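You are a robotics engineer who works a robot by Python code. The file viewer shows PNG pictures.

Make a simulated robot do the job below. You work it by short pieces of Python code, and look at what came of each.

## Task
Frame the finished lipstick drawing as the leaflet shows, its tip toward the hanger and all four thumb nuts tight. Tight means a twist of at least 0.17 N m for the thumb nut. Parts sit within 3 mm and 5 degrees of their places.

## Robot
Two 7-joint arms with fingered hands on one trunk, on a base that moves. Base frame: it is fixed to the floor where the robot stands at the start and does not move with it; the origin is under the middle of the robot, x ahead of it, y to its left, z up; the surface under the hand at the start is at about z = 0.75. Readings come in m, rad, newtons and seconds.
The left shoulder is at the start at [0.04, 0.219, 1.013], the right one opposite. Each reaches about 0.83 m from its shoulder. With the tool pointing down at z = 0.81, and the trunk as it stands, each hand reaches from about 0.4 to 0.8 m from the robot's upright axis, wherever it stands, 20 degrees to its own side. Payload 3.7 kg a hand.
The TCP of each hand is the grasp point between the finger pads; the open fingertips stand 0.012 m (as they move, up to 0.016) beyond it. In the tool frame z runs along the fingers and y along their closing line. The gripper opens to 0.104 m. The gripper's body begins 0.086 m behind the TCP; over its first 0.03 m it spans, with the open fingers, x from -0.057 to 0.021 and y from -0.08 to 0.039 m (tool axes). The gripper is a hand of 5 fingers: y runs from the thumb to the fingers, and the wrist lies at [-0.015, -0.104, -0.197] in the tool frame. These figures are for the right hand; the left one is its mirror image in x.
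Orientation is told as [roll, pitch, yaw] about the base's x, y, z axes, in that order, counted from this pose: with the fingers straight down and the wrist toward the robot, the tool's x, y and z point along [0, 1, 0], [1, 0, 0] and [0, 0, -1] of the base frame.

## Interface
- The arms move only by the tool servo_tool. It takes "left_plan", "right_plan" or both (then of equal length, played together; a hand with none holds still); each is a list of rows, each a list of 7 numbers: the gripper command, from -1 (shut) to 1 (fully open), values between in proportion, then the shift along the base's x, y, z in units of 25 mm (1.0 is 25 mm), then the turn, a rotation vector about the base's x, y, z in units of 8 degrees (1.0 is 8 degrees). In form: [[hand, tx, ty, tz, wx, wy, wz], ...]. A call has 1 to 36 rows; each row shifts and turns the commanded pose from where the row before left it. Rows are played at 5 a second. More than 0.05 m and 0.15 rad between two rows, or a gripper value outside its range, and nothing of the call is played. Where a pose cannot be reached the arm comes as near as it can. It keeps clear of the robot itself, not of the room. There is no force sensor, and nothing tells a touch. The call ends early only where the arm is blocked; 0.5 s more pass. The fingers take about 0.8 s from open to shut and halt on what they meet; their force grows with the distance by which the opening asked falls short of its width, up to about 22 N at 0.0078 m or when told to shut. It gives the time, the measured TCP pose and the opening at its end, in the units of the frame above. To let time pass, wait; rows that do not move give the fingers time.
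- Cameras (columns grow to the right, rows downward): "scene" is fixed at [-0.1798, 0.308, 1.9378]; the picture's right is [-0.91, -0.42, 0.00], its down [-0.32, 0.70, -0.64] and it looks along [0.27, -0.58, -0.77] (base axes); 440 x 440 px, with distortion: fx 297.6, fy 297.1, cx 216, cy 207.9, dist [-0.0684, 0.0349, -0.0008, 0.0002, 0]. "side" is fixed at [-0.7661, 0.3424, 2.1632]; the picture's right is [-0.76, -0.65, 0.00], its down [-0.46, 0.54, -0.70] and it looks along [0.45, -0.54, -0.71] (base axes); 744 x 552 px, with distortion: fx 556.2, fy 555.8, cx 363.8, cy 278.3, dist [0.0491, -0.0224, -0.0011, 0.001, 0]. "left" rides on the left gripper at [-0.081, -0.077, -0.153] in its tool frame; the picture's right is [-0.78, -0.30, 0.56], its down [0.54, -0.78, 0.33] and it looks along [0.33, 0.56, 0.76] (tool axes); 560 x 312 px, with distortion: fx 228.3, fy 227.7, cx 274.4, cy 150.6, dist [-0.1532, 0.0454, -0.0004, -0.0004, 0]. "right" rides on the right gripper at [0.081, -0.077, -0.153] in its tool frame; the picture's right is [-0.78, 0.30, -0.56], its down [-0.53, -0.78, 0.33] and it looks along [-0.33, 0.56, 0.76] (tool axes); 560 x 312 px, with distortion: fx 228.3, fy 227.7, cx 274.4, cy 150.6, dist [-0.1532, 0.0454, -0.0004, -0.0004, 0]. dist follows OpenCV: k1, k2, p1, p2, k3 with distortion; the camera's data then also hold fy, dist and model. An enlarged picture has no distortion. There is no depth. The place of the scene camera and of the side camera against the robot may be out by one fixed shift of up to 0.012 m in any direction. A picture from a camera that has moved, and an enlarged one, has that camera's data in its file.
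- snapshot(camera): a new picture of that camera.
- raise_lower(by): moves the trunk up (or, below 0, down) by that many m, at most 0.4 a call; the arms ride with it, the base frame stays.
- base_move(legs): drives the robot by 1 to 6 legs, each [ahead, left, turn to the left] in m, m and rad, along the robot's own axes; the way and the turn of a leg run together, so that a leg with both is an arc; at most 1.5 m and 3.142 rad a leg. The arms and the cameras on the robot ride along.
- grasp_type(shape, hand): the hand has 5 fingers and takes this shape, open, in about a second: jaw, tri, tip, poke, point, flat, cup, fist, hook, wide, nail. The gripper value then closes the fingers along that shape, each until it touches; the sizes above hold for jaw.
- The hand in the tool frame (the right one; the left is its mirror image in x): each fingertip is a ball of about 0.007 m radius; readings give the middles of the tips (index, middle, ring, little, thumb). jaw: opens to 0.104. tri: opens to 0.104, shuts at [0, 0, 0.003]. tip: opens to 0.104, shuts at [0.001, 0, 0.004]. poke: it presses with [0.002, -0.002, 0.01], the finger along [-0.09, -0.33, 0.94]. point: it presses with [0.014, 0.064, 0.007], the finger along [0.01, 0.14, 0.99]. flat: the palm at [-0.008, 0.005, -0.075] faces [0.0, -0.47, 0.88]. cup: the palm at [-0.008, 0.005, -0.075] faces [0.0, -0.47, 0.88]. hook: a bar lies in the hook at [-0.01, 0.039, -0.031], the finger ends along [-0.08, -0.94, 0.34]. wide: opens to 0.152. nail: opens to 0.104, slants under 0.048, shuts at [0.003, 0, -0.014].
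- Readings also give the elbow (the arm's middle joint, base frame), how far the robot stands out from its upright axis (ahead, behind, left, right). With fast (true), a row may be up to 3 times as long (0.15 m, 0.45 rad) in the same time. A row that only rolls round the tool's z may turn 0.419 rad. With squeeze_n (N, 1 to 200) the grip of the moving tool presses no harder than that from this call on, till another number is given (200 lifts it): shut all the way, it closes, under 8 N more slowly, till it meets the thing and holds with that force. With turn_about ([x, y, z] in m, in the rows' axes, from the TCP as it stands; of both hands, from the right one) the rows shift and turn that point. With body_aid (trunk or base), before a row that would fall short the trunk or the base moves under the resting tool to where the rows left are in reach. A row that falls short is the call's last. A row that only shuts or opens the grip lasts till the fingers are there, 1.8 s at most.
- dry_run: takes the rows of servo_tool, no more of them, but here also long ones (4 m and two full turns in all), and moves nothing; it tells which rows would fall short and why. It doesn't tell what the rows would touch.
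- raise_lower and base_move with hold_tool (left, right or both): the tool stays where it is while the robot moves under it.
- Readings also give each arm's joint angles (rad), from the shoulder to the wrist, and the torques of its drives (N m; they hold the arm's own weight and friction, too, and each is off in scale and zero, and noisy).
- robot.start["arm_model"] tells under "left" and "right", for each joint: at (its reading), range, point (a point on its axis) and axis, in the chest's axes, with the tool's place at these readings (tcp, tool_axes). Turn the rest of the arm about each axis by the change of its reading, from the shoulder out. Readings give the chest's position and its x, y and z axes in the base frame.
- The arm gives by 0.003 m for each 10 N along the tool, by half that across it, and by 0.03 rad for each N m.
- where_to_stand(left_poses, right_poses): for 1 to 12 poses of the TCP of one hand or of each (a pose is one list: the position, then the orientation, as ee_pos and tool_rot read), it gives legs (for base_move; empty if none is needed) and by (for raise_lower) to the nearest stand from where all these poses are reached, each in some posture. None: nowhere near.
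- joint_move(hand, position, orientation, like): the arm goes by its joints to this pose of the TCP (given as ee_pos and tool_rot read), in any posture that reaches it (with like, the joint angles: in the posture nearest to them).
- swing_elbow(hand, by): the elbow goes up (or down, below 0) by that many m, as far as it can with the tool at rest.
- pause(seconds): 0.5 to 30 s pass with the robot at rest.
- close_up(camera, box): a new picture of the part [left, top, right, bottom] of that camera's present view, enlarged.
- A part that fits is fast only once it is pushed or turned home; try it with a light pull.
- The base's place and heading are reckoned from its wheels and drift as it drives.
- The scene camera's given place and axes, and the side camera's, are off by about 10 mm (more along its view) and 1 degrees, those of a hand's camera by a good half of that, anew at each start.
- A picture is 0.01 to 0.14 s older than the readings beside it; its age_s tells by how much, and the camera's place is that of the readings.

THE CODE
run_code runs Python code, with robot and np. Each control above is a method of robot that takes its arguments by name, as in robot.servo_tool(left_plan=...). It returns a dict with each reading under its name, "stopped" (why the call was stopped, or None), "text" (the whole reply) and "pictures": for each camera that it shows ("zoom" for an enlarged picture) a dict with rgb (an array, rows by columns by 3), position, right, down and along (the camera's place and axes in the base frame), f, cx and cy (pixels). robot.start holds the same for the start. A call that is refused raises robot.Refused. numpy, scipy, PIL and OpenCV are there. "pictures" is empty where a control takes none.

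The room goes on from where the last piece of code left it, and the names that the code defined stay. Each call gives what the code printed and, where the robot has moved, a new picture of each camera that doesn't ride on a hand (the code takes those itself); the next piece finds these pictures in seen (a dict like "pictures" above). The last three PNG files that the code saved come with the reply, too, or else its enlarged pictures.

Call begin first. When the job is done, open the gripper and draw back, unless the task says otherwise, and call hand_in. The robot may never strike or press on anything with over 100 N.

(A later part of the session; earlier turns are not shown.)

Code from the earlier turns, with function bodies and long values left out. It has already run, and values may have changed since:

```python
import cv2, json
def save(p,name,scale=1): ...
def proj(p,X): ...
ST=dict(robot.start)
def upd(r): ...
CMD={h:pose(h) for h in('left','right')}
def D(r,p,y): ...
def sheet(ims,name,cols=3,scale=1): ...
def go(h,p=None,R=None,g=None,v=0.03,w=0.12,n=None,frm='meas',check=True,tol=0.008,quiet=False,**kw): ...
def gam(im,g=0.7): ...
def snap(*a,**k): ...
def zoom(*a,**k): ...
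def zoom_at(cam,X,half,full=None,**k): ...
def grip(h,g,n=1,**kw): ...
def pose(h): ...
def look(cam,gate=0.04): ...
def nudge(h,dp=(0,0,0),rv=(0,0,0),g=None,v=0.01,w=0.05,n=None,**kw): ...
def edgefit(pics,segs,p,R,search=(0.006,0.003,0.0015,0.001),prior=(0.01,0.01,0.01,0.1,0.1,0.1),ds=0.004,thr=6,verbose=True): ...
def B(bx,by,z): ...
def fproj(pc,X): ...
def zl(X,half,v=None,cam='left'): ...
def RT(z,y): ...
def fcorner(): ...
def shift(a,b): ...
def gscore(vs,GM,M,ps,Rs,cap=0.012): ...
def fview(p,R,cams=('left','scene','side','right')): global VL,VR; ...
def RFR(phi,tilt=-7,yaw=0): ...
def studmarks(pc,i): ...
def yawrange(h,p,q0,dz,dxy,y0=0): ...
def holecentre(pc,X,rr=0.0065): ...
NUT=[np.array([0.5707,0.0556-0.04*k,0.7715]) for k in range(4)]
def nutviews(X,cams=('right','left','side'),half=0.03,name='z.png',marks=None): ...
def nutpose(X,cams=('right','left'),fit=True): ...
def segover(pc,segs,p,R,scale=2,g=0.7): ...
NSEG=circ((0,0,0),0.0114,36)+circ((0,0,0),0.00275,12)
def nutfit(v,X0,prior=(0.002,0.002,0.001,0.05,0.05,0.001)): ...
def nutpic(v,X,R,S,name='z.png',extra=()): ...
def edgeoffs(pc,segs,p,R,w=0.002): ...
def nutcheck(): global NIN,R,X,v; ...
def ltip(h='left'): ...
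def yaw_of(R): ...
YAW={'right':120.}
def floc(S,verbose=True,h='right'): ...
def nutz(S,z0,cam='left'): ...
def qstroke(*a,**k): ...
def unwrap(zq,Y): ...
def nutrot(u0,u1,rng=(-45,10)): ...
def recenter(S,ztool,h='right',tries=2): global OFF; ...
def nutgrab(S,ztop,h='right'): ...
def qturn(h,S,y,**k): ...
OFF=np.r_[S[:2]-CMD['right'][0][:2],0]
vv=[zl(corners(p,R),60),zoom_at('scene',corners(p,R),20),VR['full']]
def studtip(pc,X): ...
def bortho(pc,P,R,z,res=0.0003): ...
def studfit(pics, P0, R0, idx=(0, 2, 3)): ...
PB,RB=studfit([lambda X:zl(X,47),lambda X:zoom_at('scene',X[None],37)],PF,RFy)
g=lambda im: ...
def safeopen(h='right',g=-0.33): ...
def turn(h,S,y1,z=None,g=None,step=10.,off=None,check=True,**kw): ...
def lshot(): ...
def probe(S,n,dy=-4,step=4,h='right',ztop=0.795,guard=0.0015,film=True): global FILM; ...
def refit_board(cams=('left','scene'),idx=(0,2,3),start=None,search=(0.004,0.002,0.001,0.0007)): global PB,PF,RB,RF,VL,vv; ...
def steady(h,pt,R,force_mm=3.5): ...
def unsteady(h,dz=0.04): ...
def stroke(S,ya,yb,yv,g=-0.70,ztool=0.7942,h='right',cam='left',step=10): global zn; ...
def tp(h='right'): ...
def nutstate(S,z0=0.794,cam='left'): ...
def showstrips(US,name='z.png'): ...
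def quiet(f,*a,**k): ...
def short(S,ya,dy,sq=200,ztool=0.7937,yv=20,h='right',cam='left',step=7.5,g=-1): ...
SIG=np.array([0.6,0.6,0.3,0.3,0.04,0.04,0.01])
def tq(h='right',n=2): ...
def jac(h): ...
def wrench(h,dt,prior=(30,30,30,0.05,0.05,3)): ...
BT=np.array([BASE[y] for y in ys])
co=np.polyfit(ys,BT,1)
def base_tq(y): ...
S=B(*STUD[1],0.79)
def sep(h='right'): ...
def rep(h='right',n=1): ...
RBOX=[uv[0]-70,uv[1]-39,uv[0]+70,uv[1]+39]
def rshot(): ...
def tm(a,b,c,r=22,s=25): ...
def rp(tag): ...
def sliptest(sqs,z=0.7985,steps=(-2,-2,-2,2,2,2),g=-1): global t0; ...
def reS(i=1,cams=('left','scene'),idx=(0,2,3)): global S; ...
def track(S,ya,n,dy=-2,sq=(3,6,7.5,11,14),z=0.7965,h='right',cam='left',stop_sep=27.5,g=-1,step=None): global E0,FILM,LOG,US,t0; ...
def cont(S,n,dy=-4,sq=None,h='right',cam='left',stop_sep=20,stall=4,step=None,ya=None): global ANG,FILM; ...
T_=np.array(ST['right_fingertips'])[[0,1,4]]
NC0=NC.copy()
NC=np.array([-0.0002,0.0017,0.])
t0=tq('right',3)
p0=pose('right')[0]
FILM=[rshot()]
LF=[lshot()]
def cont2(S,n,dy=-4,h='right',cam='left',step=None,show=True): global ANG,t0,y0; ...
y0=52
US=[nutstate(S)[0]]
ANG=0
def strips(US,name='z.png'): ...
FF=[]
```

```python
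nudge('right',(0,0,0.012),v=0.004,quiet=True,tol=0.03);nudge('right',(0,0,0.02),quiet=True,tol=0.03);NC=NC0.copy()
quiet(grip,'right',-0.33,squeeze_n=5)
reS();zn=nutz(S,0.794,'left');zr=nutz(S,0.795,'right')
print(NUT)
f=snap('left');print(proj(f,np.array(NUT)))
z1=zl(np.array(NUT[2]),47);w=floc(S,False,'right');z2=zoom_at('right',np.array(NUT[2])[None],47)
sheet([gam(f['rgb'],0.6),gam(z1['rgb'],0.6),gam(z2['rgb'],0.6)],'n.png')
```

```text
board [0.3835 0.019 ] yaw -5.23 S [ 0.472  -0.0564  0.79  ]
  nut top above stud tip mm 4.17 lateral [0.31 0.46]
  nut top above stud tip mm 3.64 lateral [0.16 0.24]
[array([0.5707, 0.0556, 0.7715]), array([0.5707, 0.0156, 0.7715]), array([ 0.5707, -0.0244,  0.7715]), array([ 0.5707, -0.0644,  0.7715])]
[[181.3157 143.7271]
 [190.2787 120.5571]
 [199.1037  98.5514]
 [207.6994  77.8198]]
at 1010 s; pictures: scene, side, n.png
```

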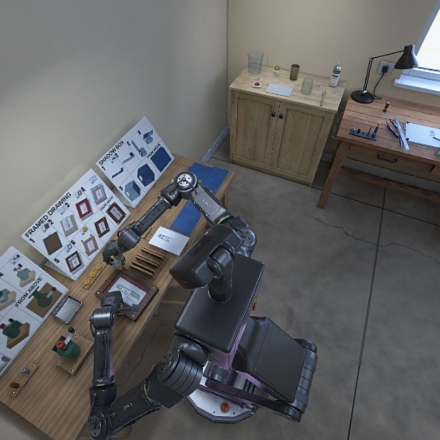

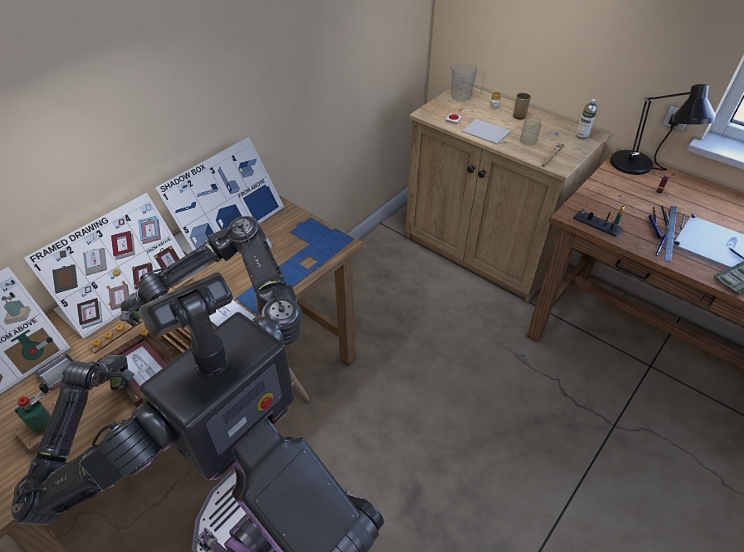

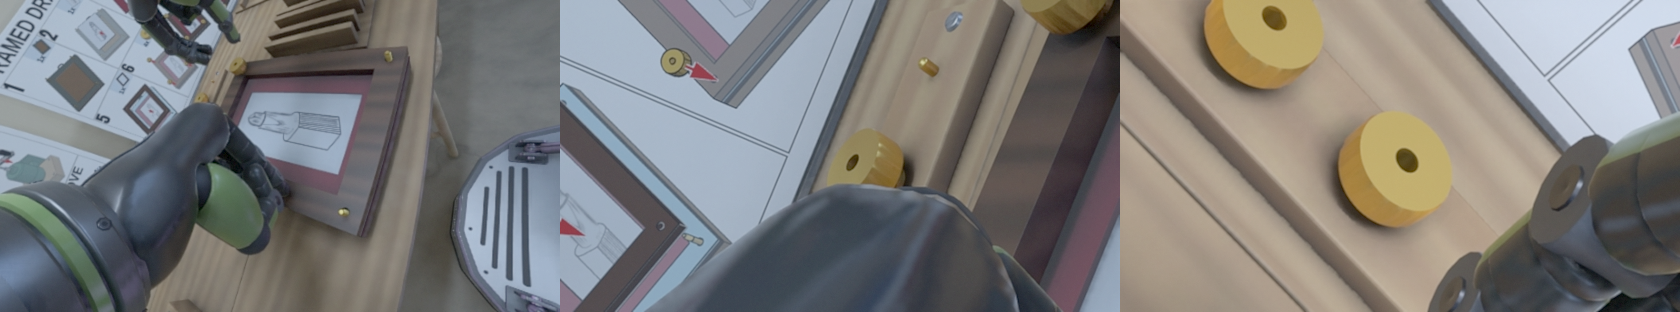

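```python
unsteady('left',0.016)
go('left',CMD['left'][0],D(0,0,-36),frm='cmd')
VL=look('left')
out=[];ZP=[]
for X in [np.array(NUT[2]),np.r_[S[:2],0.794]]:
    zq=zl(X-[0,0,0.006],47);Xq,_=edgefit([zq],NSEG,X,np.eye(3),search=(0.003,0.0015,0.0007,0.0004),prior=(0.003,0.003,0.00001,0.0001,0.0001,0.0001),ds=0.001,thr=3,verbose=False)
    o=np.array(zq['position']);d=(Xq-o);d/=np.linalg.norm(d);e1=np.cross(d,[0,0,1.]);e1/=np.linalg.norm(e1);e2=np.cross(d,e1)
    a,b=np.meshgrid(np.arange(-15,15,0.05),np.arange(-8,22,0.05));G=Xq+a[...,None]*e1/1000+b[...,None]*e2/1000
    uv=fproj(zq,G).astype(np.float32);im=cv2.remap(gam(np.asarray(zq['rgb']),0.55),uv[...,0],uv[...,1],cv2.INTER_CUBIC)
    el=np.arcsin(-d[2]);print(Xq,np.degrees(el));im=im.copy()
    for H in (10,13,14,15,16):
        r=11.4 if H==10 else 7.0;y=int((H*np.cos(el)+r*np.sin(el)+8)/0.05);cv2.line(im,(0,y),(120,y),(255,0,0),1);cv2.putText(im,str(H),(125,y+4),0,0.45,(255,255,255),1)
    out.append(im);ZP.append((zq,Xq))
sheet(out,'n.png',cols=2)
```

```text
left at [0.3537 0.0882 0.8028] err mm [ 0.8 -1.8  0.7] deg [-0.22 -0.4  -0.06] open 0.0 elbow [0.1534, 0.3971, 0.8791]
pnp inl 111 / 151 corr [-0.7  0.6 -1.4 -0.5 -2.2  0.1] sd [0.13 0.57 0.69 0.63 1.38 1.15]
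 tool by vision [0.3534 0.0885 0.8026] [  0.    -0.55 -36.07]  read [0.3537 0.0882 0.8028]
[ 0.5701 -0.0243  0.7715] 28.527912213630472
[ 0.4719 -0.0557  0.794 ] 31.797395741907575
at 1016 s; pictures: scene, side, n.png
```

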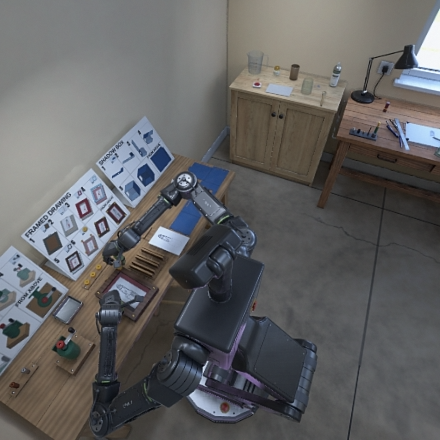

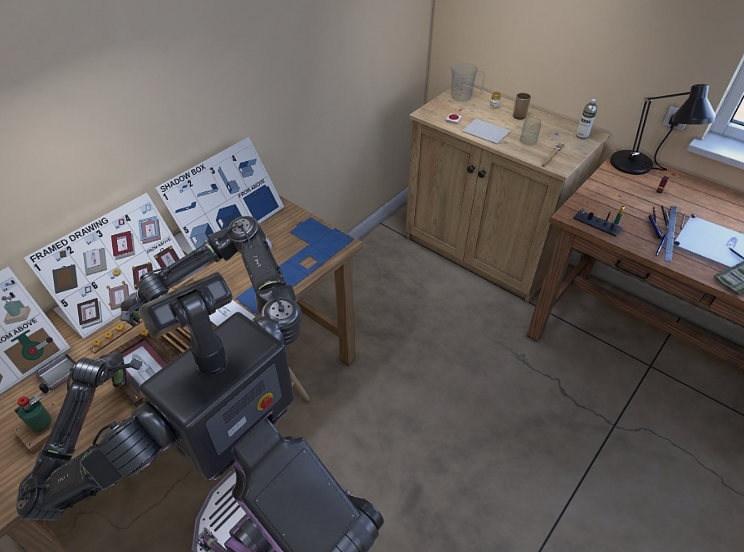

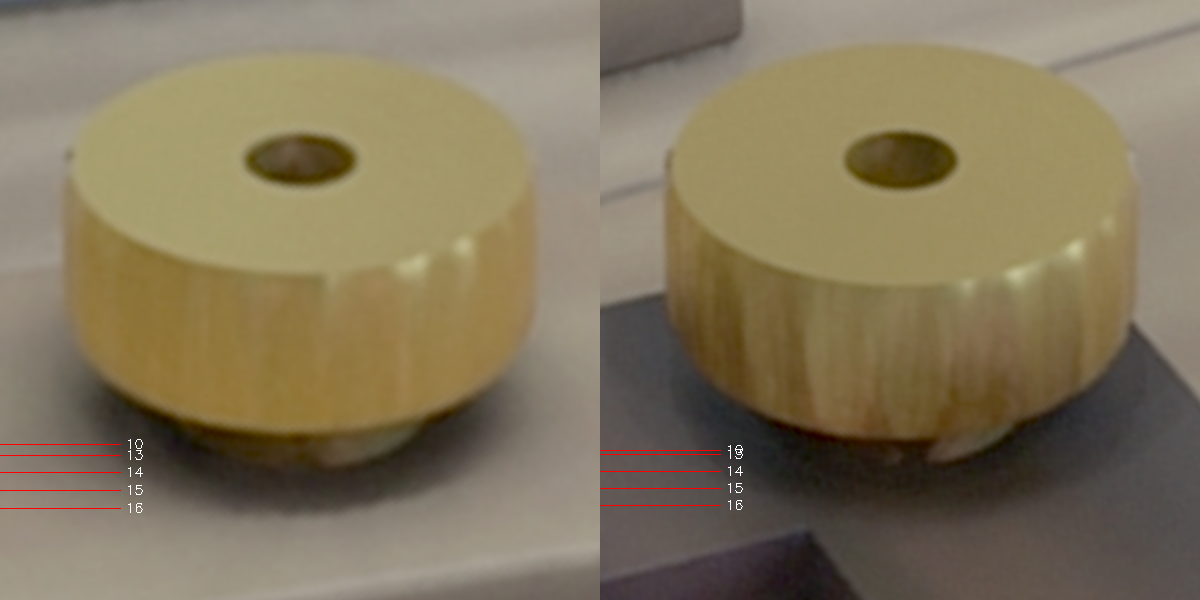

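```python
go('left',CMD['left'][0],D(0,0,-50),frm='cmd',quiet=True)
steady('left',B(-0.04,0.066,0.78),D(0,0,-50),force_mm=4.5)
reS()
quiet(turn,'right',S,75,step=12)
grip('right',-0.79,n=2,squeeze_n=200)
def circ(h='right'):
    T=np.array(ST[h+'_fingertips'])[[0,1,4]];A=2*(T[1:,:2]-T[0,:2]);b=(T[1:,:2]**2).sum(1)-(T[0,:2]**2).sum();c=np.linalg.solve(A,b);return (c*1000).round(1),round(np.linalg.norm(T[0,:2]-c)*1000,1)
print(circ())
```

```text
steady tip [0.3493 0.0882 0.7879] shoulder 11.56 -> 8.77 elbow [0.1462, 0.4097, 0.8843]
board [0.3835 0.0187] yaw -5.28 S [ 0.4719 -0.0568  0.79  ]
right open 0.0112 [[0.0092, 0.0125, 0.004], [-0.0094, 0.0134, 0.0037], [-0.0254, -0.0069, -0.0555], [-0.0362, -0.0074, -0.0612], [-0.0003, -0.0129, 0.0027]]
(array([-0.6,  1.7]), np.float64(14.6))
at 1025 s; pictures: scene, side, 4193_zoom.png, 4194_zoom.png, 4196_zoom.png
```

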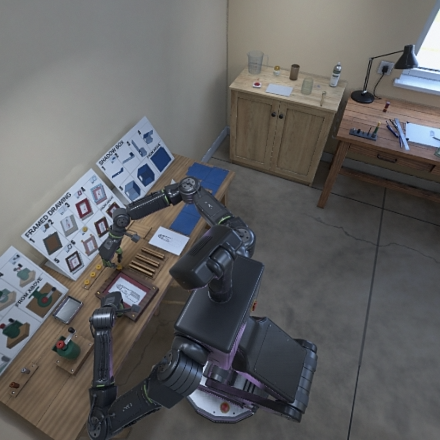

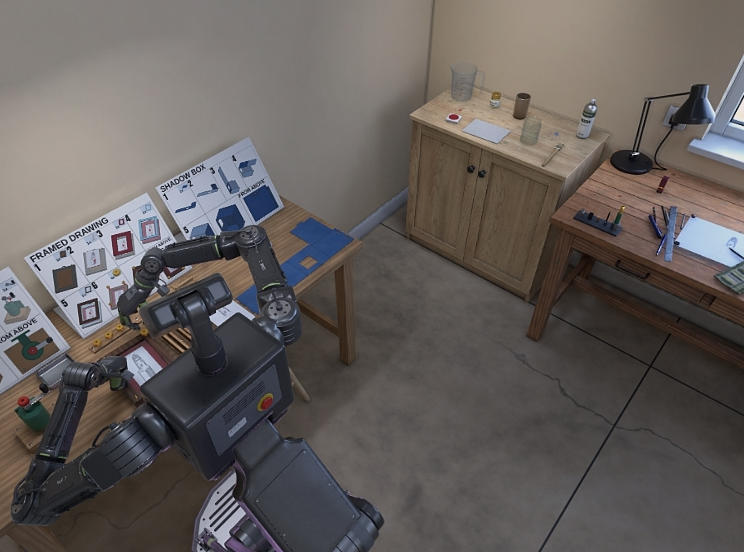

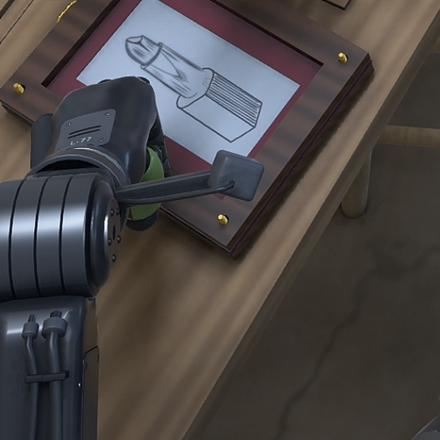

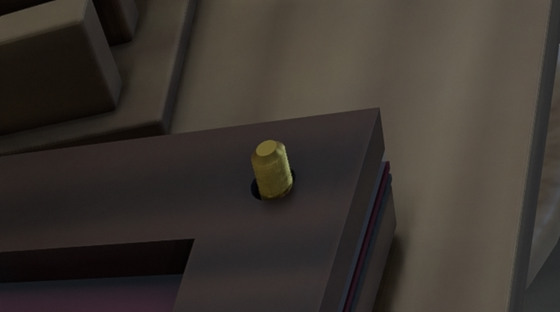

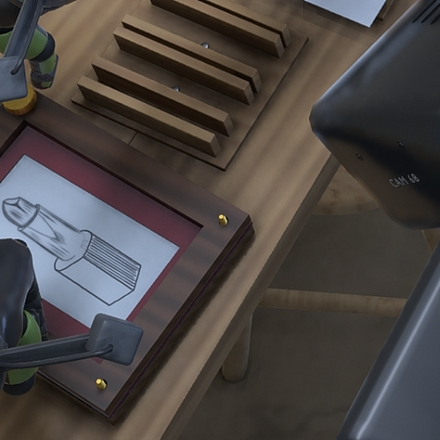

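```python
grip('right',-0.82,n=2);print(circ())
NC=np.array([-0.0002,0.0018,0.])
quiet(turn,'right',S,78,step=3);recenter(S,0.811,'right',3)
def baseline(S,ya,yb,dy=-6,h='right'):
    global co,BT
    quiet(turn,h,S,ya-dy,step=12);Y=np.arange(ya,yb+dy/2,dy);BT=[]
    for y in Y: quiet(turn,h,S,float(y),step=abs(dy),check=False);BT.append(ST[h+'_joint torques'])
    BT=np.array(BT);co=np.polyfit(Y,BT,2);print('baseline sd',np.std(BT-np.array([base_tq(y) for y in Y]),0).round(3))
def base_tq(y): return sum(c*y**k for k,c in enumerate(co[::-1]))
baseline(S,75,9)
def wr(h='right',zc=0.009,t=None):
    t=np.array(ST[h+'_joint torques']) if t is None else t
    J=jac(h);r=np.array([0,0,-zc]);J=J.copy();J[:3]+=np.cross(J[3:].T,r).T
    A=np.vstack([J.T/SIG[:,None],np.diag(1/np.array((50,50,50,0.04,0.04,3)))]);return np.linalg.lstsq(A,np.r_[(t-base_tq(YAW[h]))/SIG,np.zeros(6)],rcond=None)[0]
SIG=np.array([0.8,0.8,0.4,0.4,0.06,0.06,0.025])
quiet(turn,'right',S,78,step=12);quiet(turn,'right',S,75,step=3);recenter(S,0.8075,'right',3);p0=pose('right')[0]
for i in range(8):
    nudge('right',(0,0,-0.002),quiet=True,tol=0.03);w=wr();print(i,'F',w[:3].round(1),'Mz %.2f'%w[5],'d',((pose('right')[0]-p0)*1000).round(1),circ(),tp())
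    if w[2]<-16: break
sheet([rshot(),lshot()],'film.png',cols=2)
```

```text
right open 0.0092 [[0.009, 0.0108, 0.0042], [-0.0093, 0.0121, 0.0048], [-0.0248, -0.0077, -0.0563], [-0.036, -0.0078, -0.0622], [-0.0004, -0.0115, 0.0027]]
(array([-0.8,  1.8]), np.float64(13.3))
  recenter last err [ 0.2 -0.6  0.1] off [-0.7  2.3  1.8]
baseline sd [0.362 0.332 0.155 0.265 0.055 0.072 0.045]
  recenter last err [-0.4  0.2 -0.3] off [-0.2  1.7  2.4]
0 F [-1.9 -1.4 -3.3] Mz 0.07 d [ 1.  -0.2 -2.2] (array([-0.6,  1.5]), np.float64(13.0)) [[7.7, 11.4, 4.1], [-8.9, 11.4, 1.9], [-0.4, -11.5, 2.7]]
1 F [-0.9 -1.8 -6.8] Mz 0.02 d [ 1.7  1.7 -0.9] (array([0.1, 1.2]), np.float64(12.7)) [[7.7, 11.4, 4.1], [-9.3, 9.7, 3.1], [-0.4, -11.5, 2.7]]
2 F [-1.  -1.6 -9.7] Mz -0.05 d [ 1.5  1.9 -0.9] (array([0.1, 1.2]), np.float64(12.7)) [[7.7, 11.4, 4.1], [-9.3, 9.7, 3.1], [-0.4, -11.5, 2.7]]
3 F [ -1.2  -1.7 -11.4] Mz 0.02 d [ 1.9  1.9 -1.4] (array([0.2, 0.3]), np.float64(13.3)) [[7.7, 11.4, 4.1], [-9.3, 9.7, 3.1], [-0.2, -13.0, 2.8]]
4 F [ -0.5  -1.2 -14.7] Mz -0.00 d [ 0.9  1.4 -2.3] (array([0.2, 0.3]), np.float64(13.3)) [[7.7, 11.4, 4.1], [-9.3, 9.7, 3.1], [-0.2, -13.0, 2.8]]
5 F [  1.   -1.2 -18. ] Mz -0.03 d [ 1.1  1.3 -2.2] (array([0.2, 0.3]), np.float64(13.3)) [[7.7, 11.4, 4.1], [-9.3, 9.7, 3.1], [-0.2, -13.0, 2.8]]
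at 1055 s; pictures: scene, side, film.png
```

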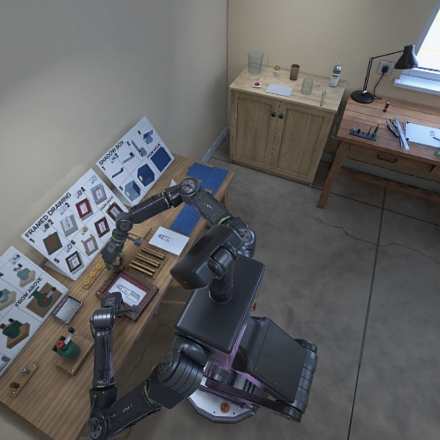

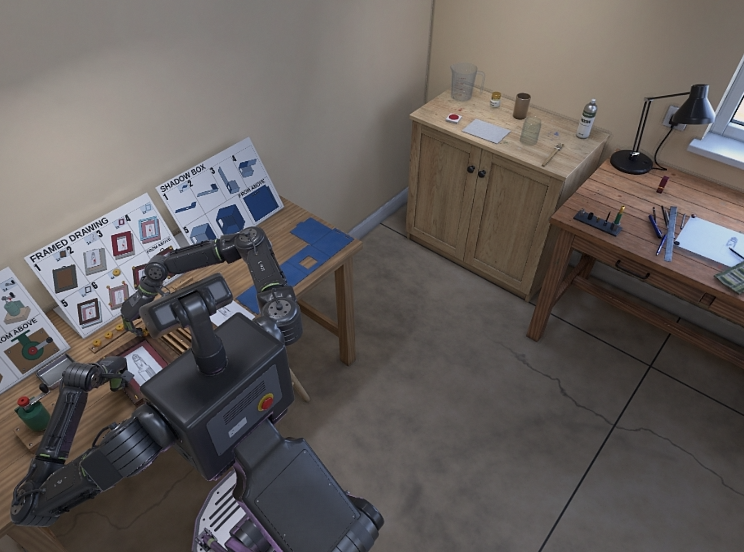

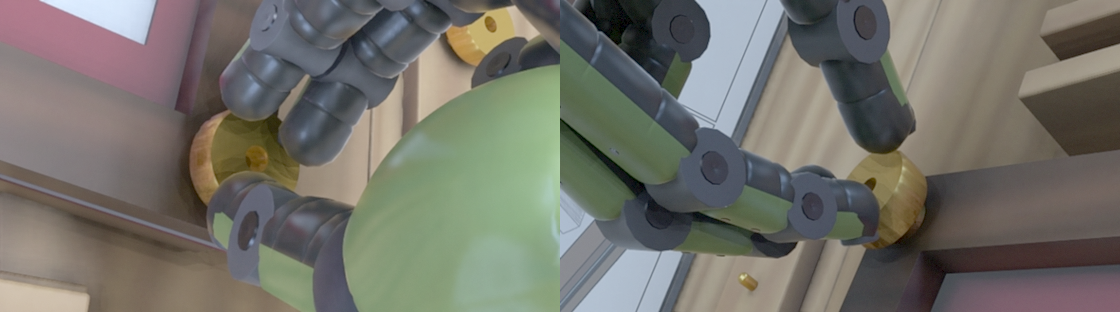

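```python
def cont3(S,n,dy=-6,h='right',cam='left',step=None,null=0.15,show=True):
    global ANG,OFF
    F=[];G=[];z0=pose(h)[0][2]
    for i in range(n):
        quiet(turn,h,S,YAW[h]+dy,step=step or abs(dy),check=False);w=wr(h);pm,Rm=pose(h);ez=(pm[2]-z0)*1000
        u,Xq=nutstate(S,cam=cam);d=nutrot(US[-1],u,(dy/2-9,dy/2+9));US.append(u);ANG+=d[0];F.append(lshot());G.append(rshot())
        print(YAW[h],'nut %.1f (%.2f) sum %.1f'%(d[0],d[1],ANG),'F',w[:3].round(1),'Mz %.2f'%w[5],'t7 %.2f'%ST[h+'_joint torques'][6],'ye %.2f'%(yaw_of(Rm)-YAW[h]),'ez %.1f'%ez,'rho',circ(h)[1],tp(h))
        OFF=OFF+np.r_[np.clip(w[:2],-6,6)*null/1000,0]
        if abs(ez)>3.5: break
    k=np.unique(np.linspace(0,len(F)-1,3).astype(int))
    if show: sheet([F[i] for i in k]+[G[i] for i in k],'film.png',cols=len(k))
US=[nutstate(S)[0]];ANG=0
cont3(S,10);strips(US)
```

```text
69 nut -7.0 (0.66) sum -7.0 F [  2.1  -1.1 -18.2] Mz -0.14 t7 -0.29 ye 0.07 ez -0.1 rho 13.3 [[7.7, 11.4, 4.1], [-9.3, 9.7, 3.1], [-0.2, -13.0, 2.8]]
63 nut 5.0 (0.81) sum -2.0 F [  0.8  -0.6 -20.2] Mz -0.10 t7 -0.30 ye 0.06 ez 1.7 rho 13.7 [[7.7, 11.4, 4.1], [-9.4, 11.3, 3.8], [-0.2, -13.0, 2.8]]
57 nut -5.0 (0.80) sum -7.0 F [  5.2   0.7 -19.8] Mz -0.21 t7 -0.30 ye 0.33 ez 1.5 rho 13.7 [[7.7, 11.4, 4.1], [-9.6, 11.3, 4.4], [-0.2, -13.0, 2.8]]
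51 nut -1.5 (0.87) sum -8.5 F [  3.5  -0.  -20.2] Mz -0.19 t7 -0.30 ye 0.37 ez 3.7 rho 14.0 [[7.7, 11.4, 4.1], [-8.3, 13.3, 5.2], [-0.2, -13.0, 2.8]]
at 1058 s; pictures: scene, side, film.png, z.png
```

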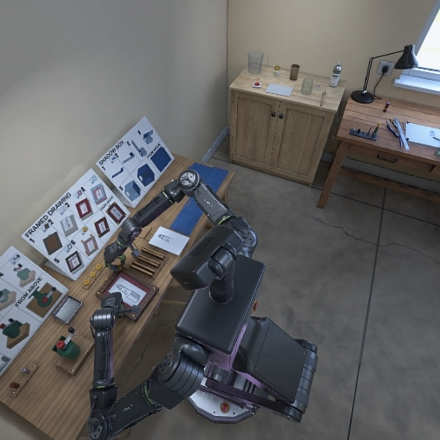

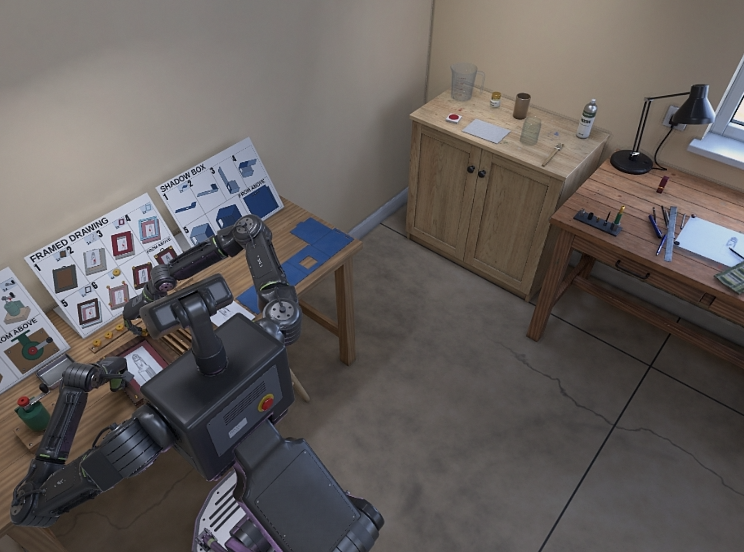

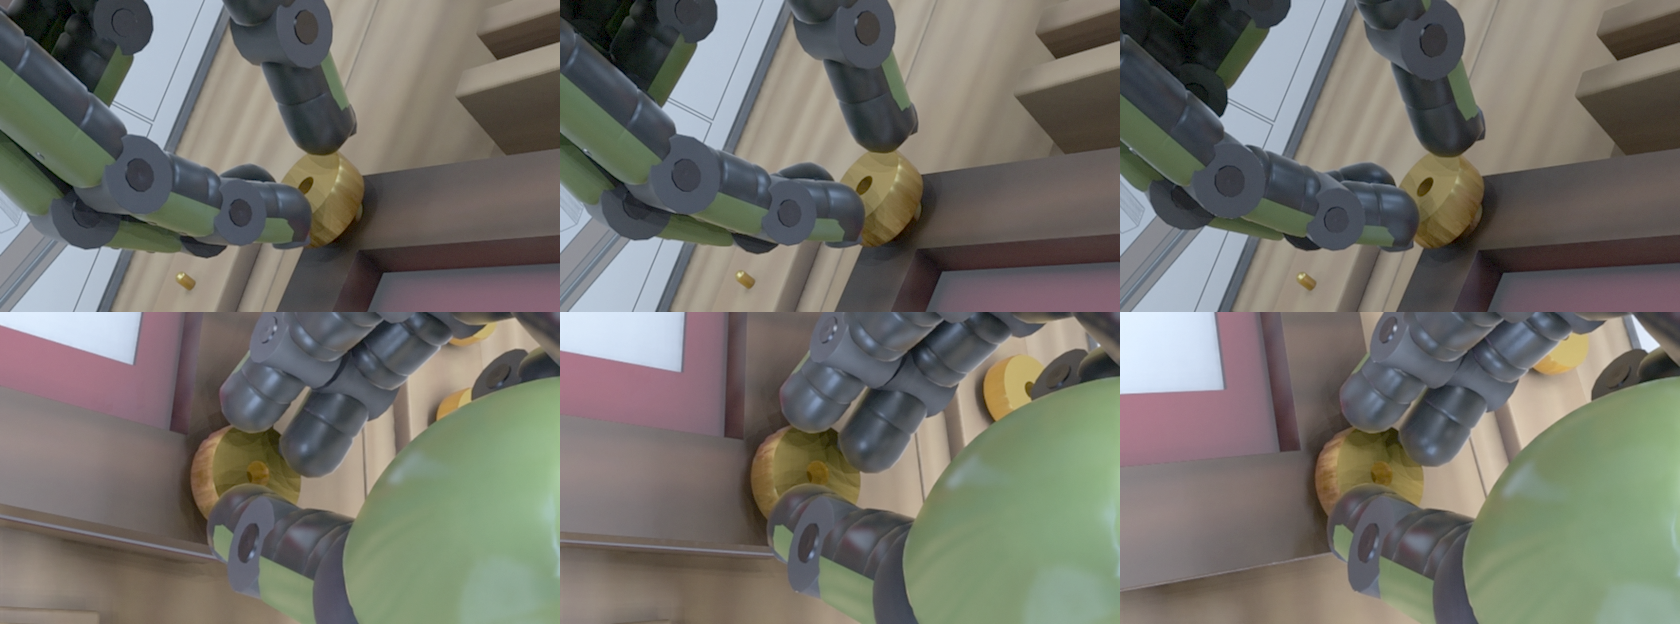

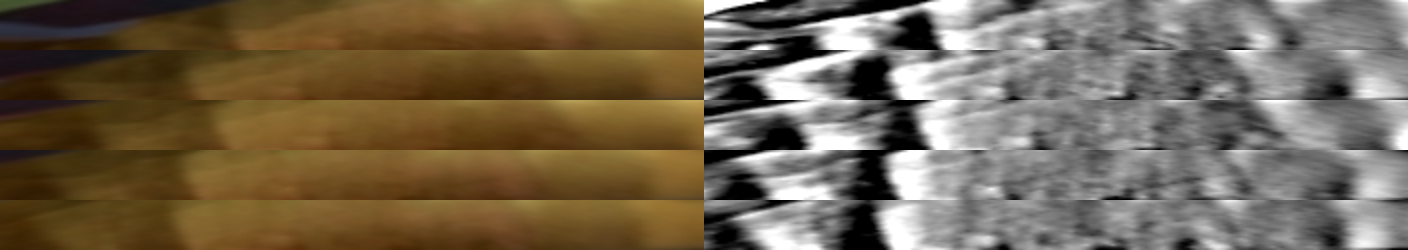

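```python
upd(robot.pause(seconds=0.5));print(wr().round(2),(pose('right')[0]-p0)*1000,tp())
def zmeas(S,n=3,cam='left',z0=0.794):
    v=[quiet(nutz,S,z0,cam) for i in range(n)];return round((np.mean(v)-0.79)*1000,2),round(np.std(v)*1000,2)
def lift(h='right',z=0.812):
    dz=z-(CMD[h][0][2]+OFF[2]);nudge(h,(0,0,dz),v=0.005,quiet=True,tol=0.03)
def chuck(S,ya,yb,mm=10,zc=0.807,h='right',step=6,chunk=18,yv=40):
    global OFF
    quiet(turn,h,S,ya+3,step=15);quiet(turn,h,S,ya,step=3);quiet(recenter,S,zc+0.002,h,3);z0=pose(h)[0][2]
    nudge(h,(0,0,-0.002-mm/1000),v=0.003,quiet=True,tol=0.03);w=wr(h);out=[(ya,w[:3].round(0).tolist(),round(w[5],2))]
    while YAW[h]>yb:
        OFF=OFF+np.r_[np.clip(w[:2],-6,6)*0.15/1000,0]
        quiet(turn,h,S,max(yb,YAW[h]-chunk),step=step,check=False);w=wr(h);ez=(pose(h)[0][2]-z0)*1000+2
        out.append((YAW[h],w[:3].round(0).tolist(),round(w[5],2),round(ez,1),float(circ(h)[1])))
        if ez<-4.5: break
    for o in out: print('  ',*o)
    LF.append(lshot());lift(h);quiet(turn,h,S,yv,step=15);print('top',zmeas(S))
lift();quiet(turn,'right',S,40,step=15);print('top',zmeas(S));LF=[]
for k in range(2): chuck(S,75,9)
reS();sheet(LF,'film.png',cols=2)
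```

```text
[  3.15  -0.63 -19.69   0.     0.01  -0.13] [-0.3089  2.4989  1.5   ] [[7.7, 11.4, 4.1], [-9.1, 12.4, 4.9], [-0.2, -13.0, 2.8]]
top (np.float64(4.78), np.float64(0.06))
   75 [0.0, -4.0, -12.0] 0.05
   57 [-1.0, -2.0, -12.0] -0.07 0.3 12.7
   39 [-2.0, -0.0, -12.0] -0.11 0.5 12.7
   21 [-2.0, -0.0, -14.0] -0.12 1.4 13.3
   9 [-1.0, 0.0, -17.0] -0.03 1.4 13.3
top (np.float64(4.6), np.float64(0.07))
   75 [-1.0, -2.0, -12.0] -0.02
   57 [0.0, -0.0, -12.0] 0.03 -2.5 14.2
   39 [1.0, 1.0, -13.0] -0.01 -2.1 14.2
   21 [-0.0, 1.0, -12.0] 0.04 -1.5 14.0
   9 [1.0, 1.0, -13.0] 0.0 -1.1 14.0
top (np.float64(4.24), np.float64(0.03))
board [0.3835 0.0182] yaw -5.01 S [ 0.4722 -0.0568  0.79  ]
at 1103 s; pictures: scene, side, film.png
```

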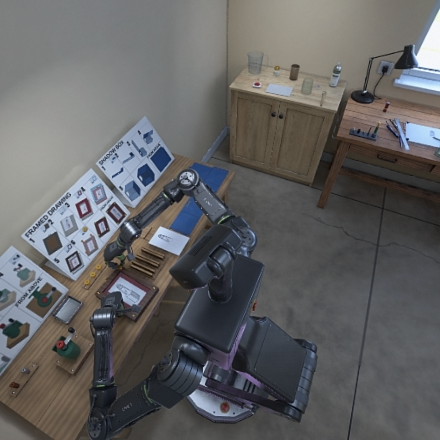

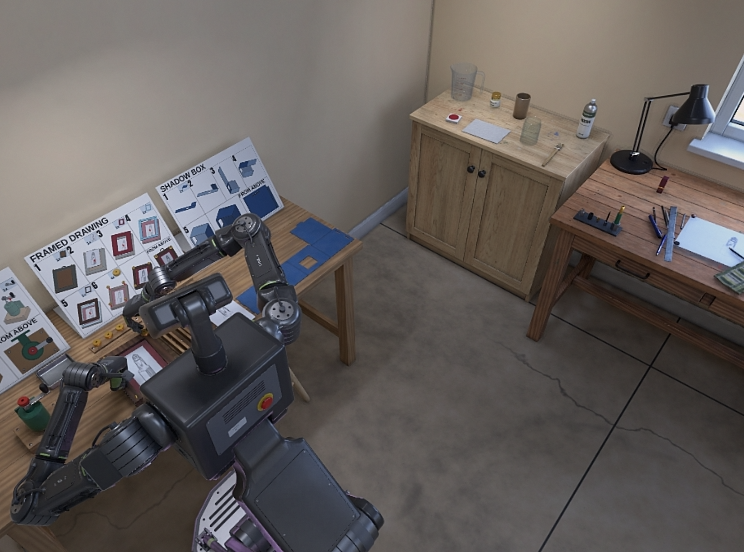

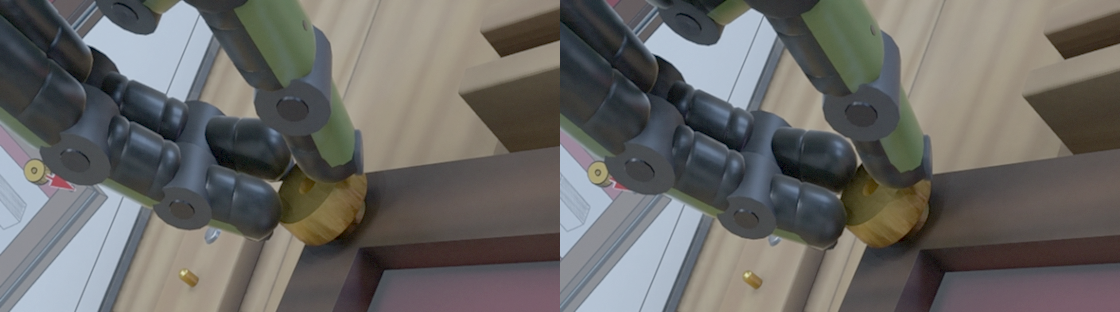

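```python
quiet(turn,'right',S,90,step=15);quiet(grip,'right',-1,n=2,squeeze_n=1.5);quiet(recenter,S,0.809,'right',3)
nudge('right',(0,0,-0.002-0.008),v=0.003,quiet=True,tol=0.03)
f=snap('left');uv=np.ravel(proj(f,(S+[0,0,0.0])[None]));LBOX=[uv[0]-47,uv[1]-26,uv[0]+47,uv[1]+26]
FL=[];FR=[];LG=[]
for i in range(22):
    if i: quiet(turn,'right',S,YAW['right']-3.5,step=3.5,check=False)
    FL.append(gam(zoom('left',LBOX)['rgb'],0.55));FR.append(gam(zoom('right',[RBOX[0]-40,RBOX[1]-10,RBOX[2]+20,RBOX[3]+23])['rgb'],0.6))
    LG.append(pose('right')[0][2])
sheet([FL[0],FR[0]],'film.png',cols=2)
print(((np.array(LG)-LG[0])*1000).round(1))
```

```text
[ 0.  -0.1  0.7  0.1 -0.9 -1.1 -1.2 -1.2 -0.9 -1.6 -1.6 -1.5 -0.4 -0.4 -1.1 -1.3 -1.3 -0.4 -0.4 -1.5 -1.3 -1.3]
at 1126 s; pictures: scene, side, film.png
```

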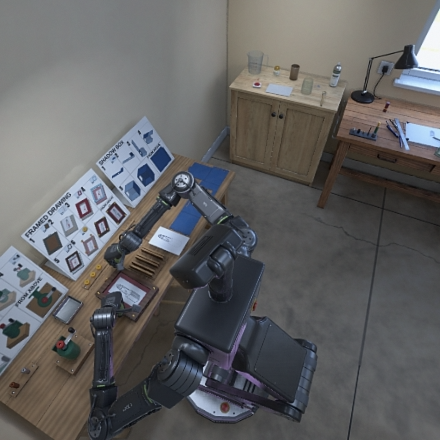

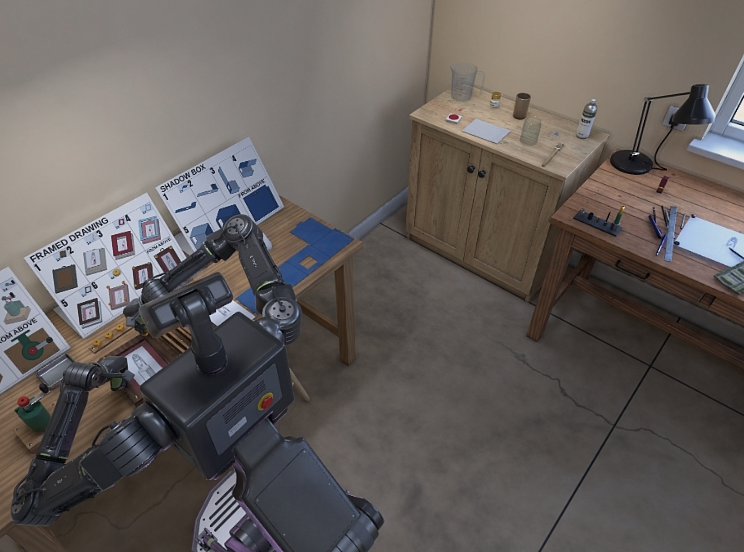

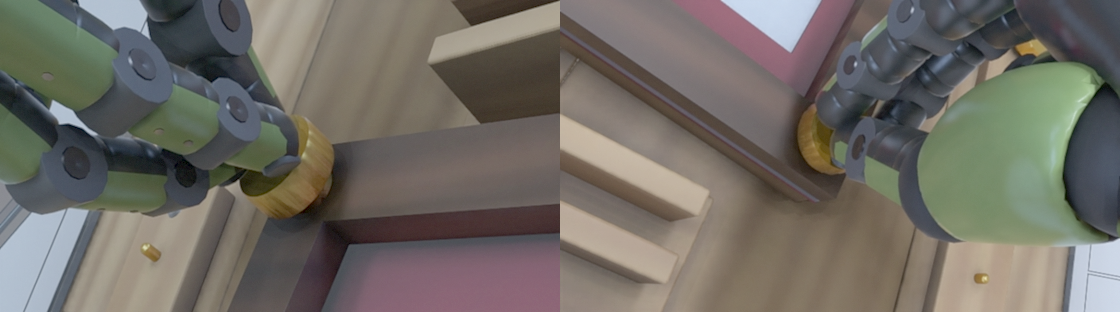

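```python
for i,f in enumerate(FL): print(i,'nut',tm(FL[0],f,(305,198),r=18),'frame',tm(FL[0],f,(335,232),r=16),'rack',tm(FL[0],f,(440,60),r=20),end=' | ')
sheet([cv2.resize(f[100:250,220:370],None,fx=1.6,fy=1.6,interpolation=cv2.INTER_CUBIC) for f in FL],'film.png',cols=6)
```

```text
0 nut (0, 0) frame (0, 0) rack (0, 0) | 1 nut (2, -1) frame (0, 0) rack (0, 0) | 2 nut (1, 0) frame (-1, 1) rack (0, 1) | 3 nut (-3, 3) frame (-1, 1) rack (1, 0) | 4 nut (-3, 3) frame (0, 1) rack (0, 0) | 5 nut (-4, 1) frame (-2, -1) rack (-1, -1) | 6 nut (-3, 3) frame (-1, 0) rack (0, 0) | 7 nut (-4, 0) frame (-1, -3) rack (-1, -3) | 8 nut (4, -3) frame (2, -1) rack (3, -2) | 9 nut (5, 9) frame (8, 7) rack (9, 6) | 10 nut (2, 8) frame (5, 6) rack (12, 4) | 11 nut (1, 9) frame (4, 7) rack (16, 3) | 12 nut (-8, 1) frame (-4, -1) rack (9, -6) | 13 nut (-7, 2) frame (-3, -1) rack (12, -6) | 14 nut (-8, -1) frame (-5, -3) rack (17, -10) | 15 nut (-2, 2) frame (1, 0) rack (21, -6) | 16 nut (-2, 3) frame (1, 1) rack (24, -6) | 17 nut (3, 12) frame (7, 9) rack (22, 5) | 18 nut (-1, 10) frame (4, 7) rack (25, 1) | 19 nut (2, 10) frame (7, 7) rack (21, 3) | 20 nut (6, 7) frame (5, 9) rack (25, 3) | 21 nut (-5, 3) frame (0, 1) rack (25, -8) |
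at 1126 s; pictures: film.png
```

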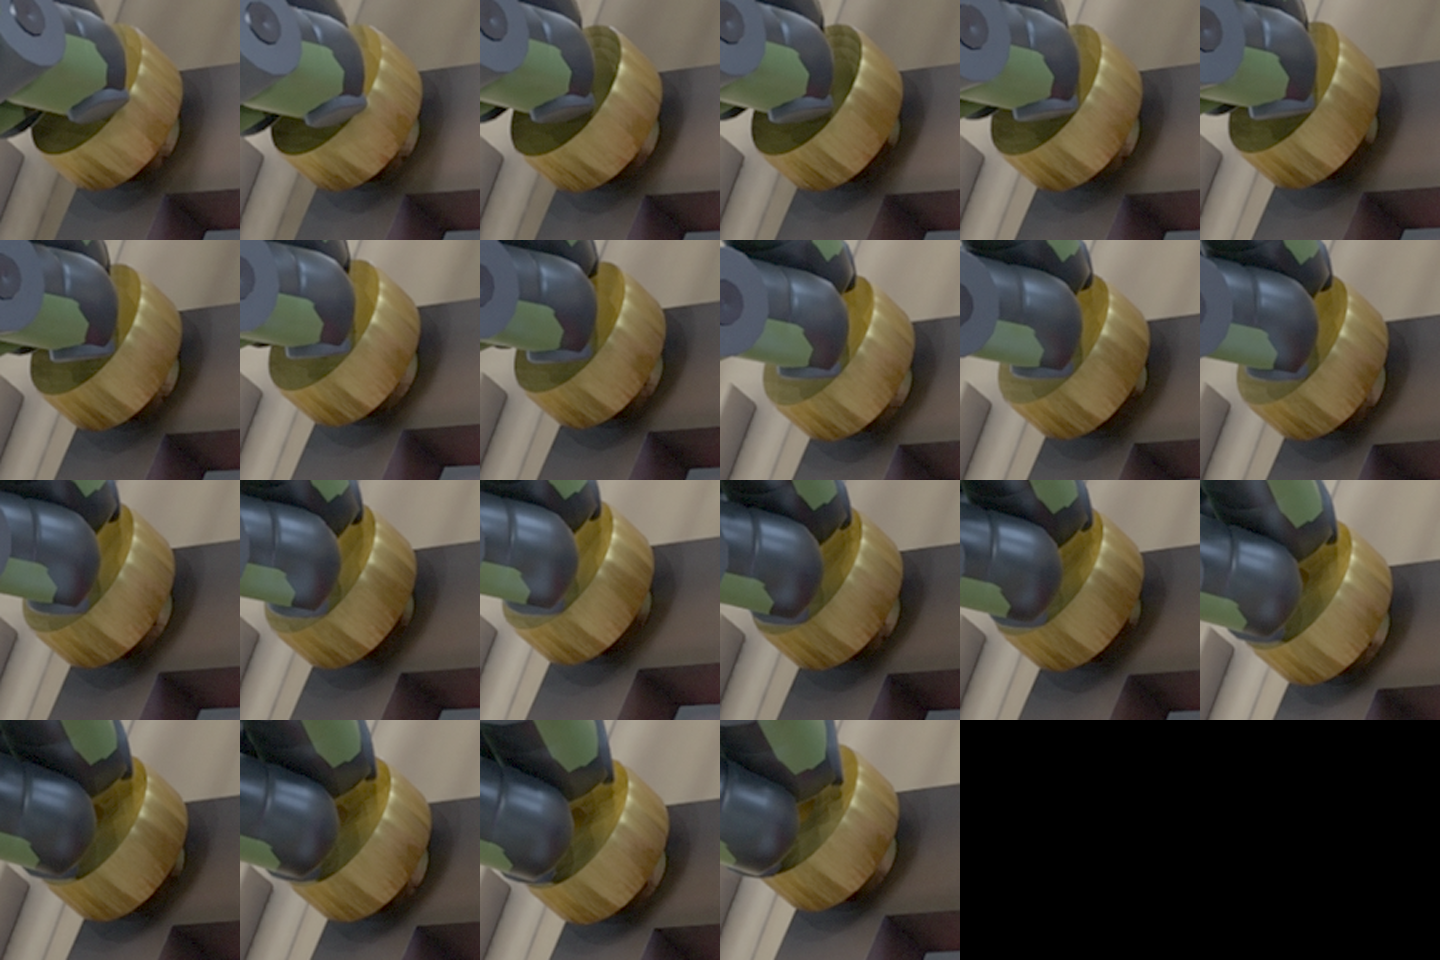

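```python
print(wr().round(1));lift();nudge('right',(0,0,0.015),quiet=True)
reS();reS();print(zmeas(S));print(ltip('left'),ST['left_joint torques'])
sheet([vv[0],vv[1],gam(FL[0],1),gam(FL[-1],1)],'b.png',cols=2)
```

```text
[ -1.7   1.2 -12.8  -0.    0.   -0. ]
board [0.3837 0.0185] yaw -5.10 S [ 0.4724 -0.0567  0.79  ]
board [0.3839 0.0185] yaw -5.13 S [ 0.4725 -0.0568  0.79  ]
(np.float64(4.36), np.float64(0.01))
(array([0.348 , 0.0888, 0.7877]), array([0.3502, 0.0894, 0.7915])) [9.26, 3.67, 2.4, 2.04, -0.51, 0.1, 0.11]
at 1128 s; pictures: scene, side, b.png
```

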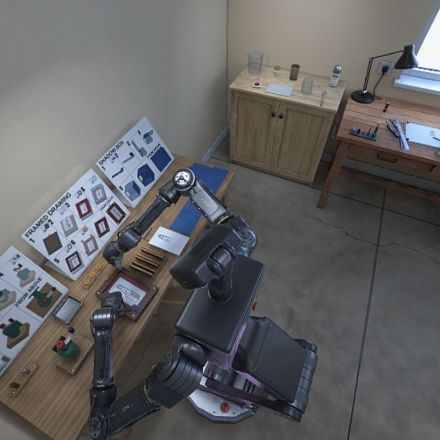

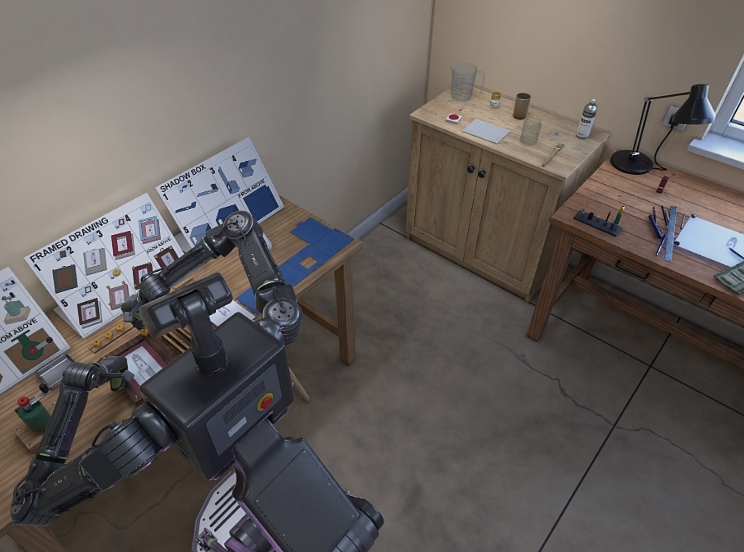

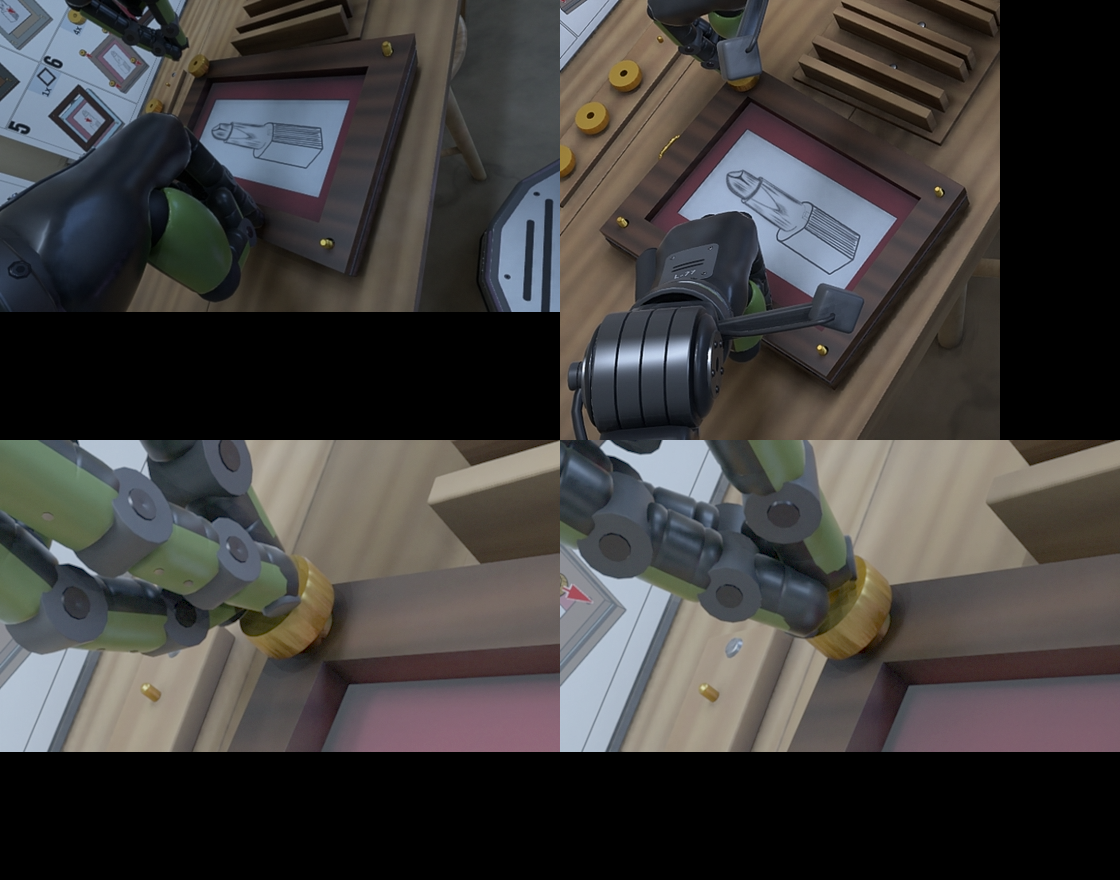

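```python
quiet(turn,'right',S,90,step=15)
FA=[];LG=[]
for i in range(22):
    if i: quiet(turn,'right',S,YAW['right']-3.5,step=3.5,check=False)
    FA.append(gam(zoom('left',LBOX)['rgb'],0.55));LG.append(ST['chest position'][2])
print([tm(FA[0],f,(335,232),r=16) for f in FA]);print(LG)
save({'rgb':FA[-1]},'film.png')
```

```text
[(0, 0), (-3, -2), (-4, -3), (-1, -2), (-3, -2), (-5, -3), (-5, -4), (-6, -5), (-6, -5), (-7, -6), (-5, -4), (-5, -4), (-4, -4), (-4, -4), (-4, -4), (-4, -4), (-4, -4), (-4, -4), (-3, -4), (-4, -4), (-3, -4), (-4, -4)]
[1.0738, 1.0737, 1.0737, 1.0737, 1.0737, 1.0737, 1.0737, 1.0727, 1.0727, 1.0727, 1.078, 1.078, 1.078, 1.078, 1.0793, 1.0792, 1.0792, 1.0792, 1.0792, 1.0791, 1.0791, 1.0791]
at 1144 s; pictures: scene, side, film.png
```

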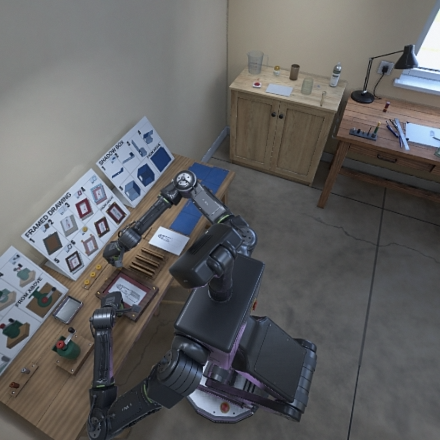

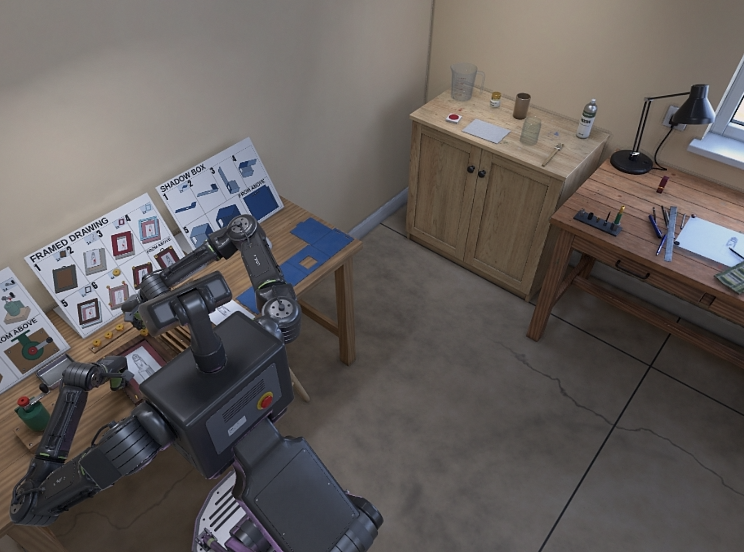

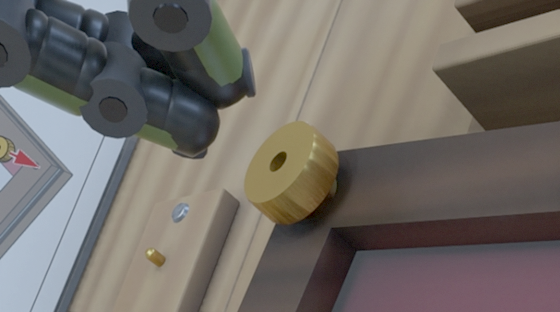

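```python
quiet(grip,'right',0.0,squeeze_n=5);NC=NC0.copy()
def toptex(S,h='right',ztop=0.7941):
    w=floc(np.r_[S[:2],ztop],False,h);zq=w['zz'][3]
    Xq,_=edgefit([zq],NSEG,np.r_[S[:2],ztop],np.eye(3),search=(0.002,0.001,0.0005,0.0004),prior=(0.002,0.002,0.00001,0.0001,0.0001,0.0001),ds=0.001,thr=3,verbose=False)
    a,b=np.meshgrid(np.arange(-12.8,12.8,0.1),np.arange(-12.8,12.8,0.1));G=Xq+(-a[...,None]*RB[:,1]-b[...,None]*RB[:,0])/1000
    uv=fproj(zq,G).astype(np.float32);im=cv2.remap(np.asarray(zq['rgb']).astype(np.float32),uv[...,0],uv[...,1],cv2.INTER_CUBIC)
    r=np.hypot(a,b);m=((r<10.6)&(r>3.4)).astype(np.float32);L=np.log(im[...,:2].sum(-1)+10)
    bl=lambda x,s:cv2.GaussianBlur(x*m,(0,0),s)/(cv2.GaussianBlur(m,(0,0),s)+1e-6)
    return (bl(L,1.2)-bl(L,8))*m,m,im
out=[];TT=[]
for y in (14,40,70):
    quiet(turn,'right',S,y,z=0.799-OFF[2],step=15);L,m,im=toptex(S);TT.append(L)
    Fq=np.fft.fftshift(np.abs(np.fft.fft2(L*cv2.GaussianBlur(m,(0,0),3),(512,512))))[192:320,192:320]
    out.append(np.vstack([cv2.resize(np.clip(L*9000+128,0,255).astype(np.uint8),(400,400)),cv2.resize(np.clip(Fq/Fq.max()*300,0,255).astype(np.uint8),(400,400))])[...,None].repeat(3,2))
sheet(out,'tex.png')
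```

```text
at 1149 s; pictures: scene, side, tex.png
```

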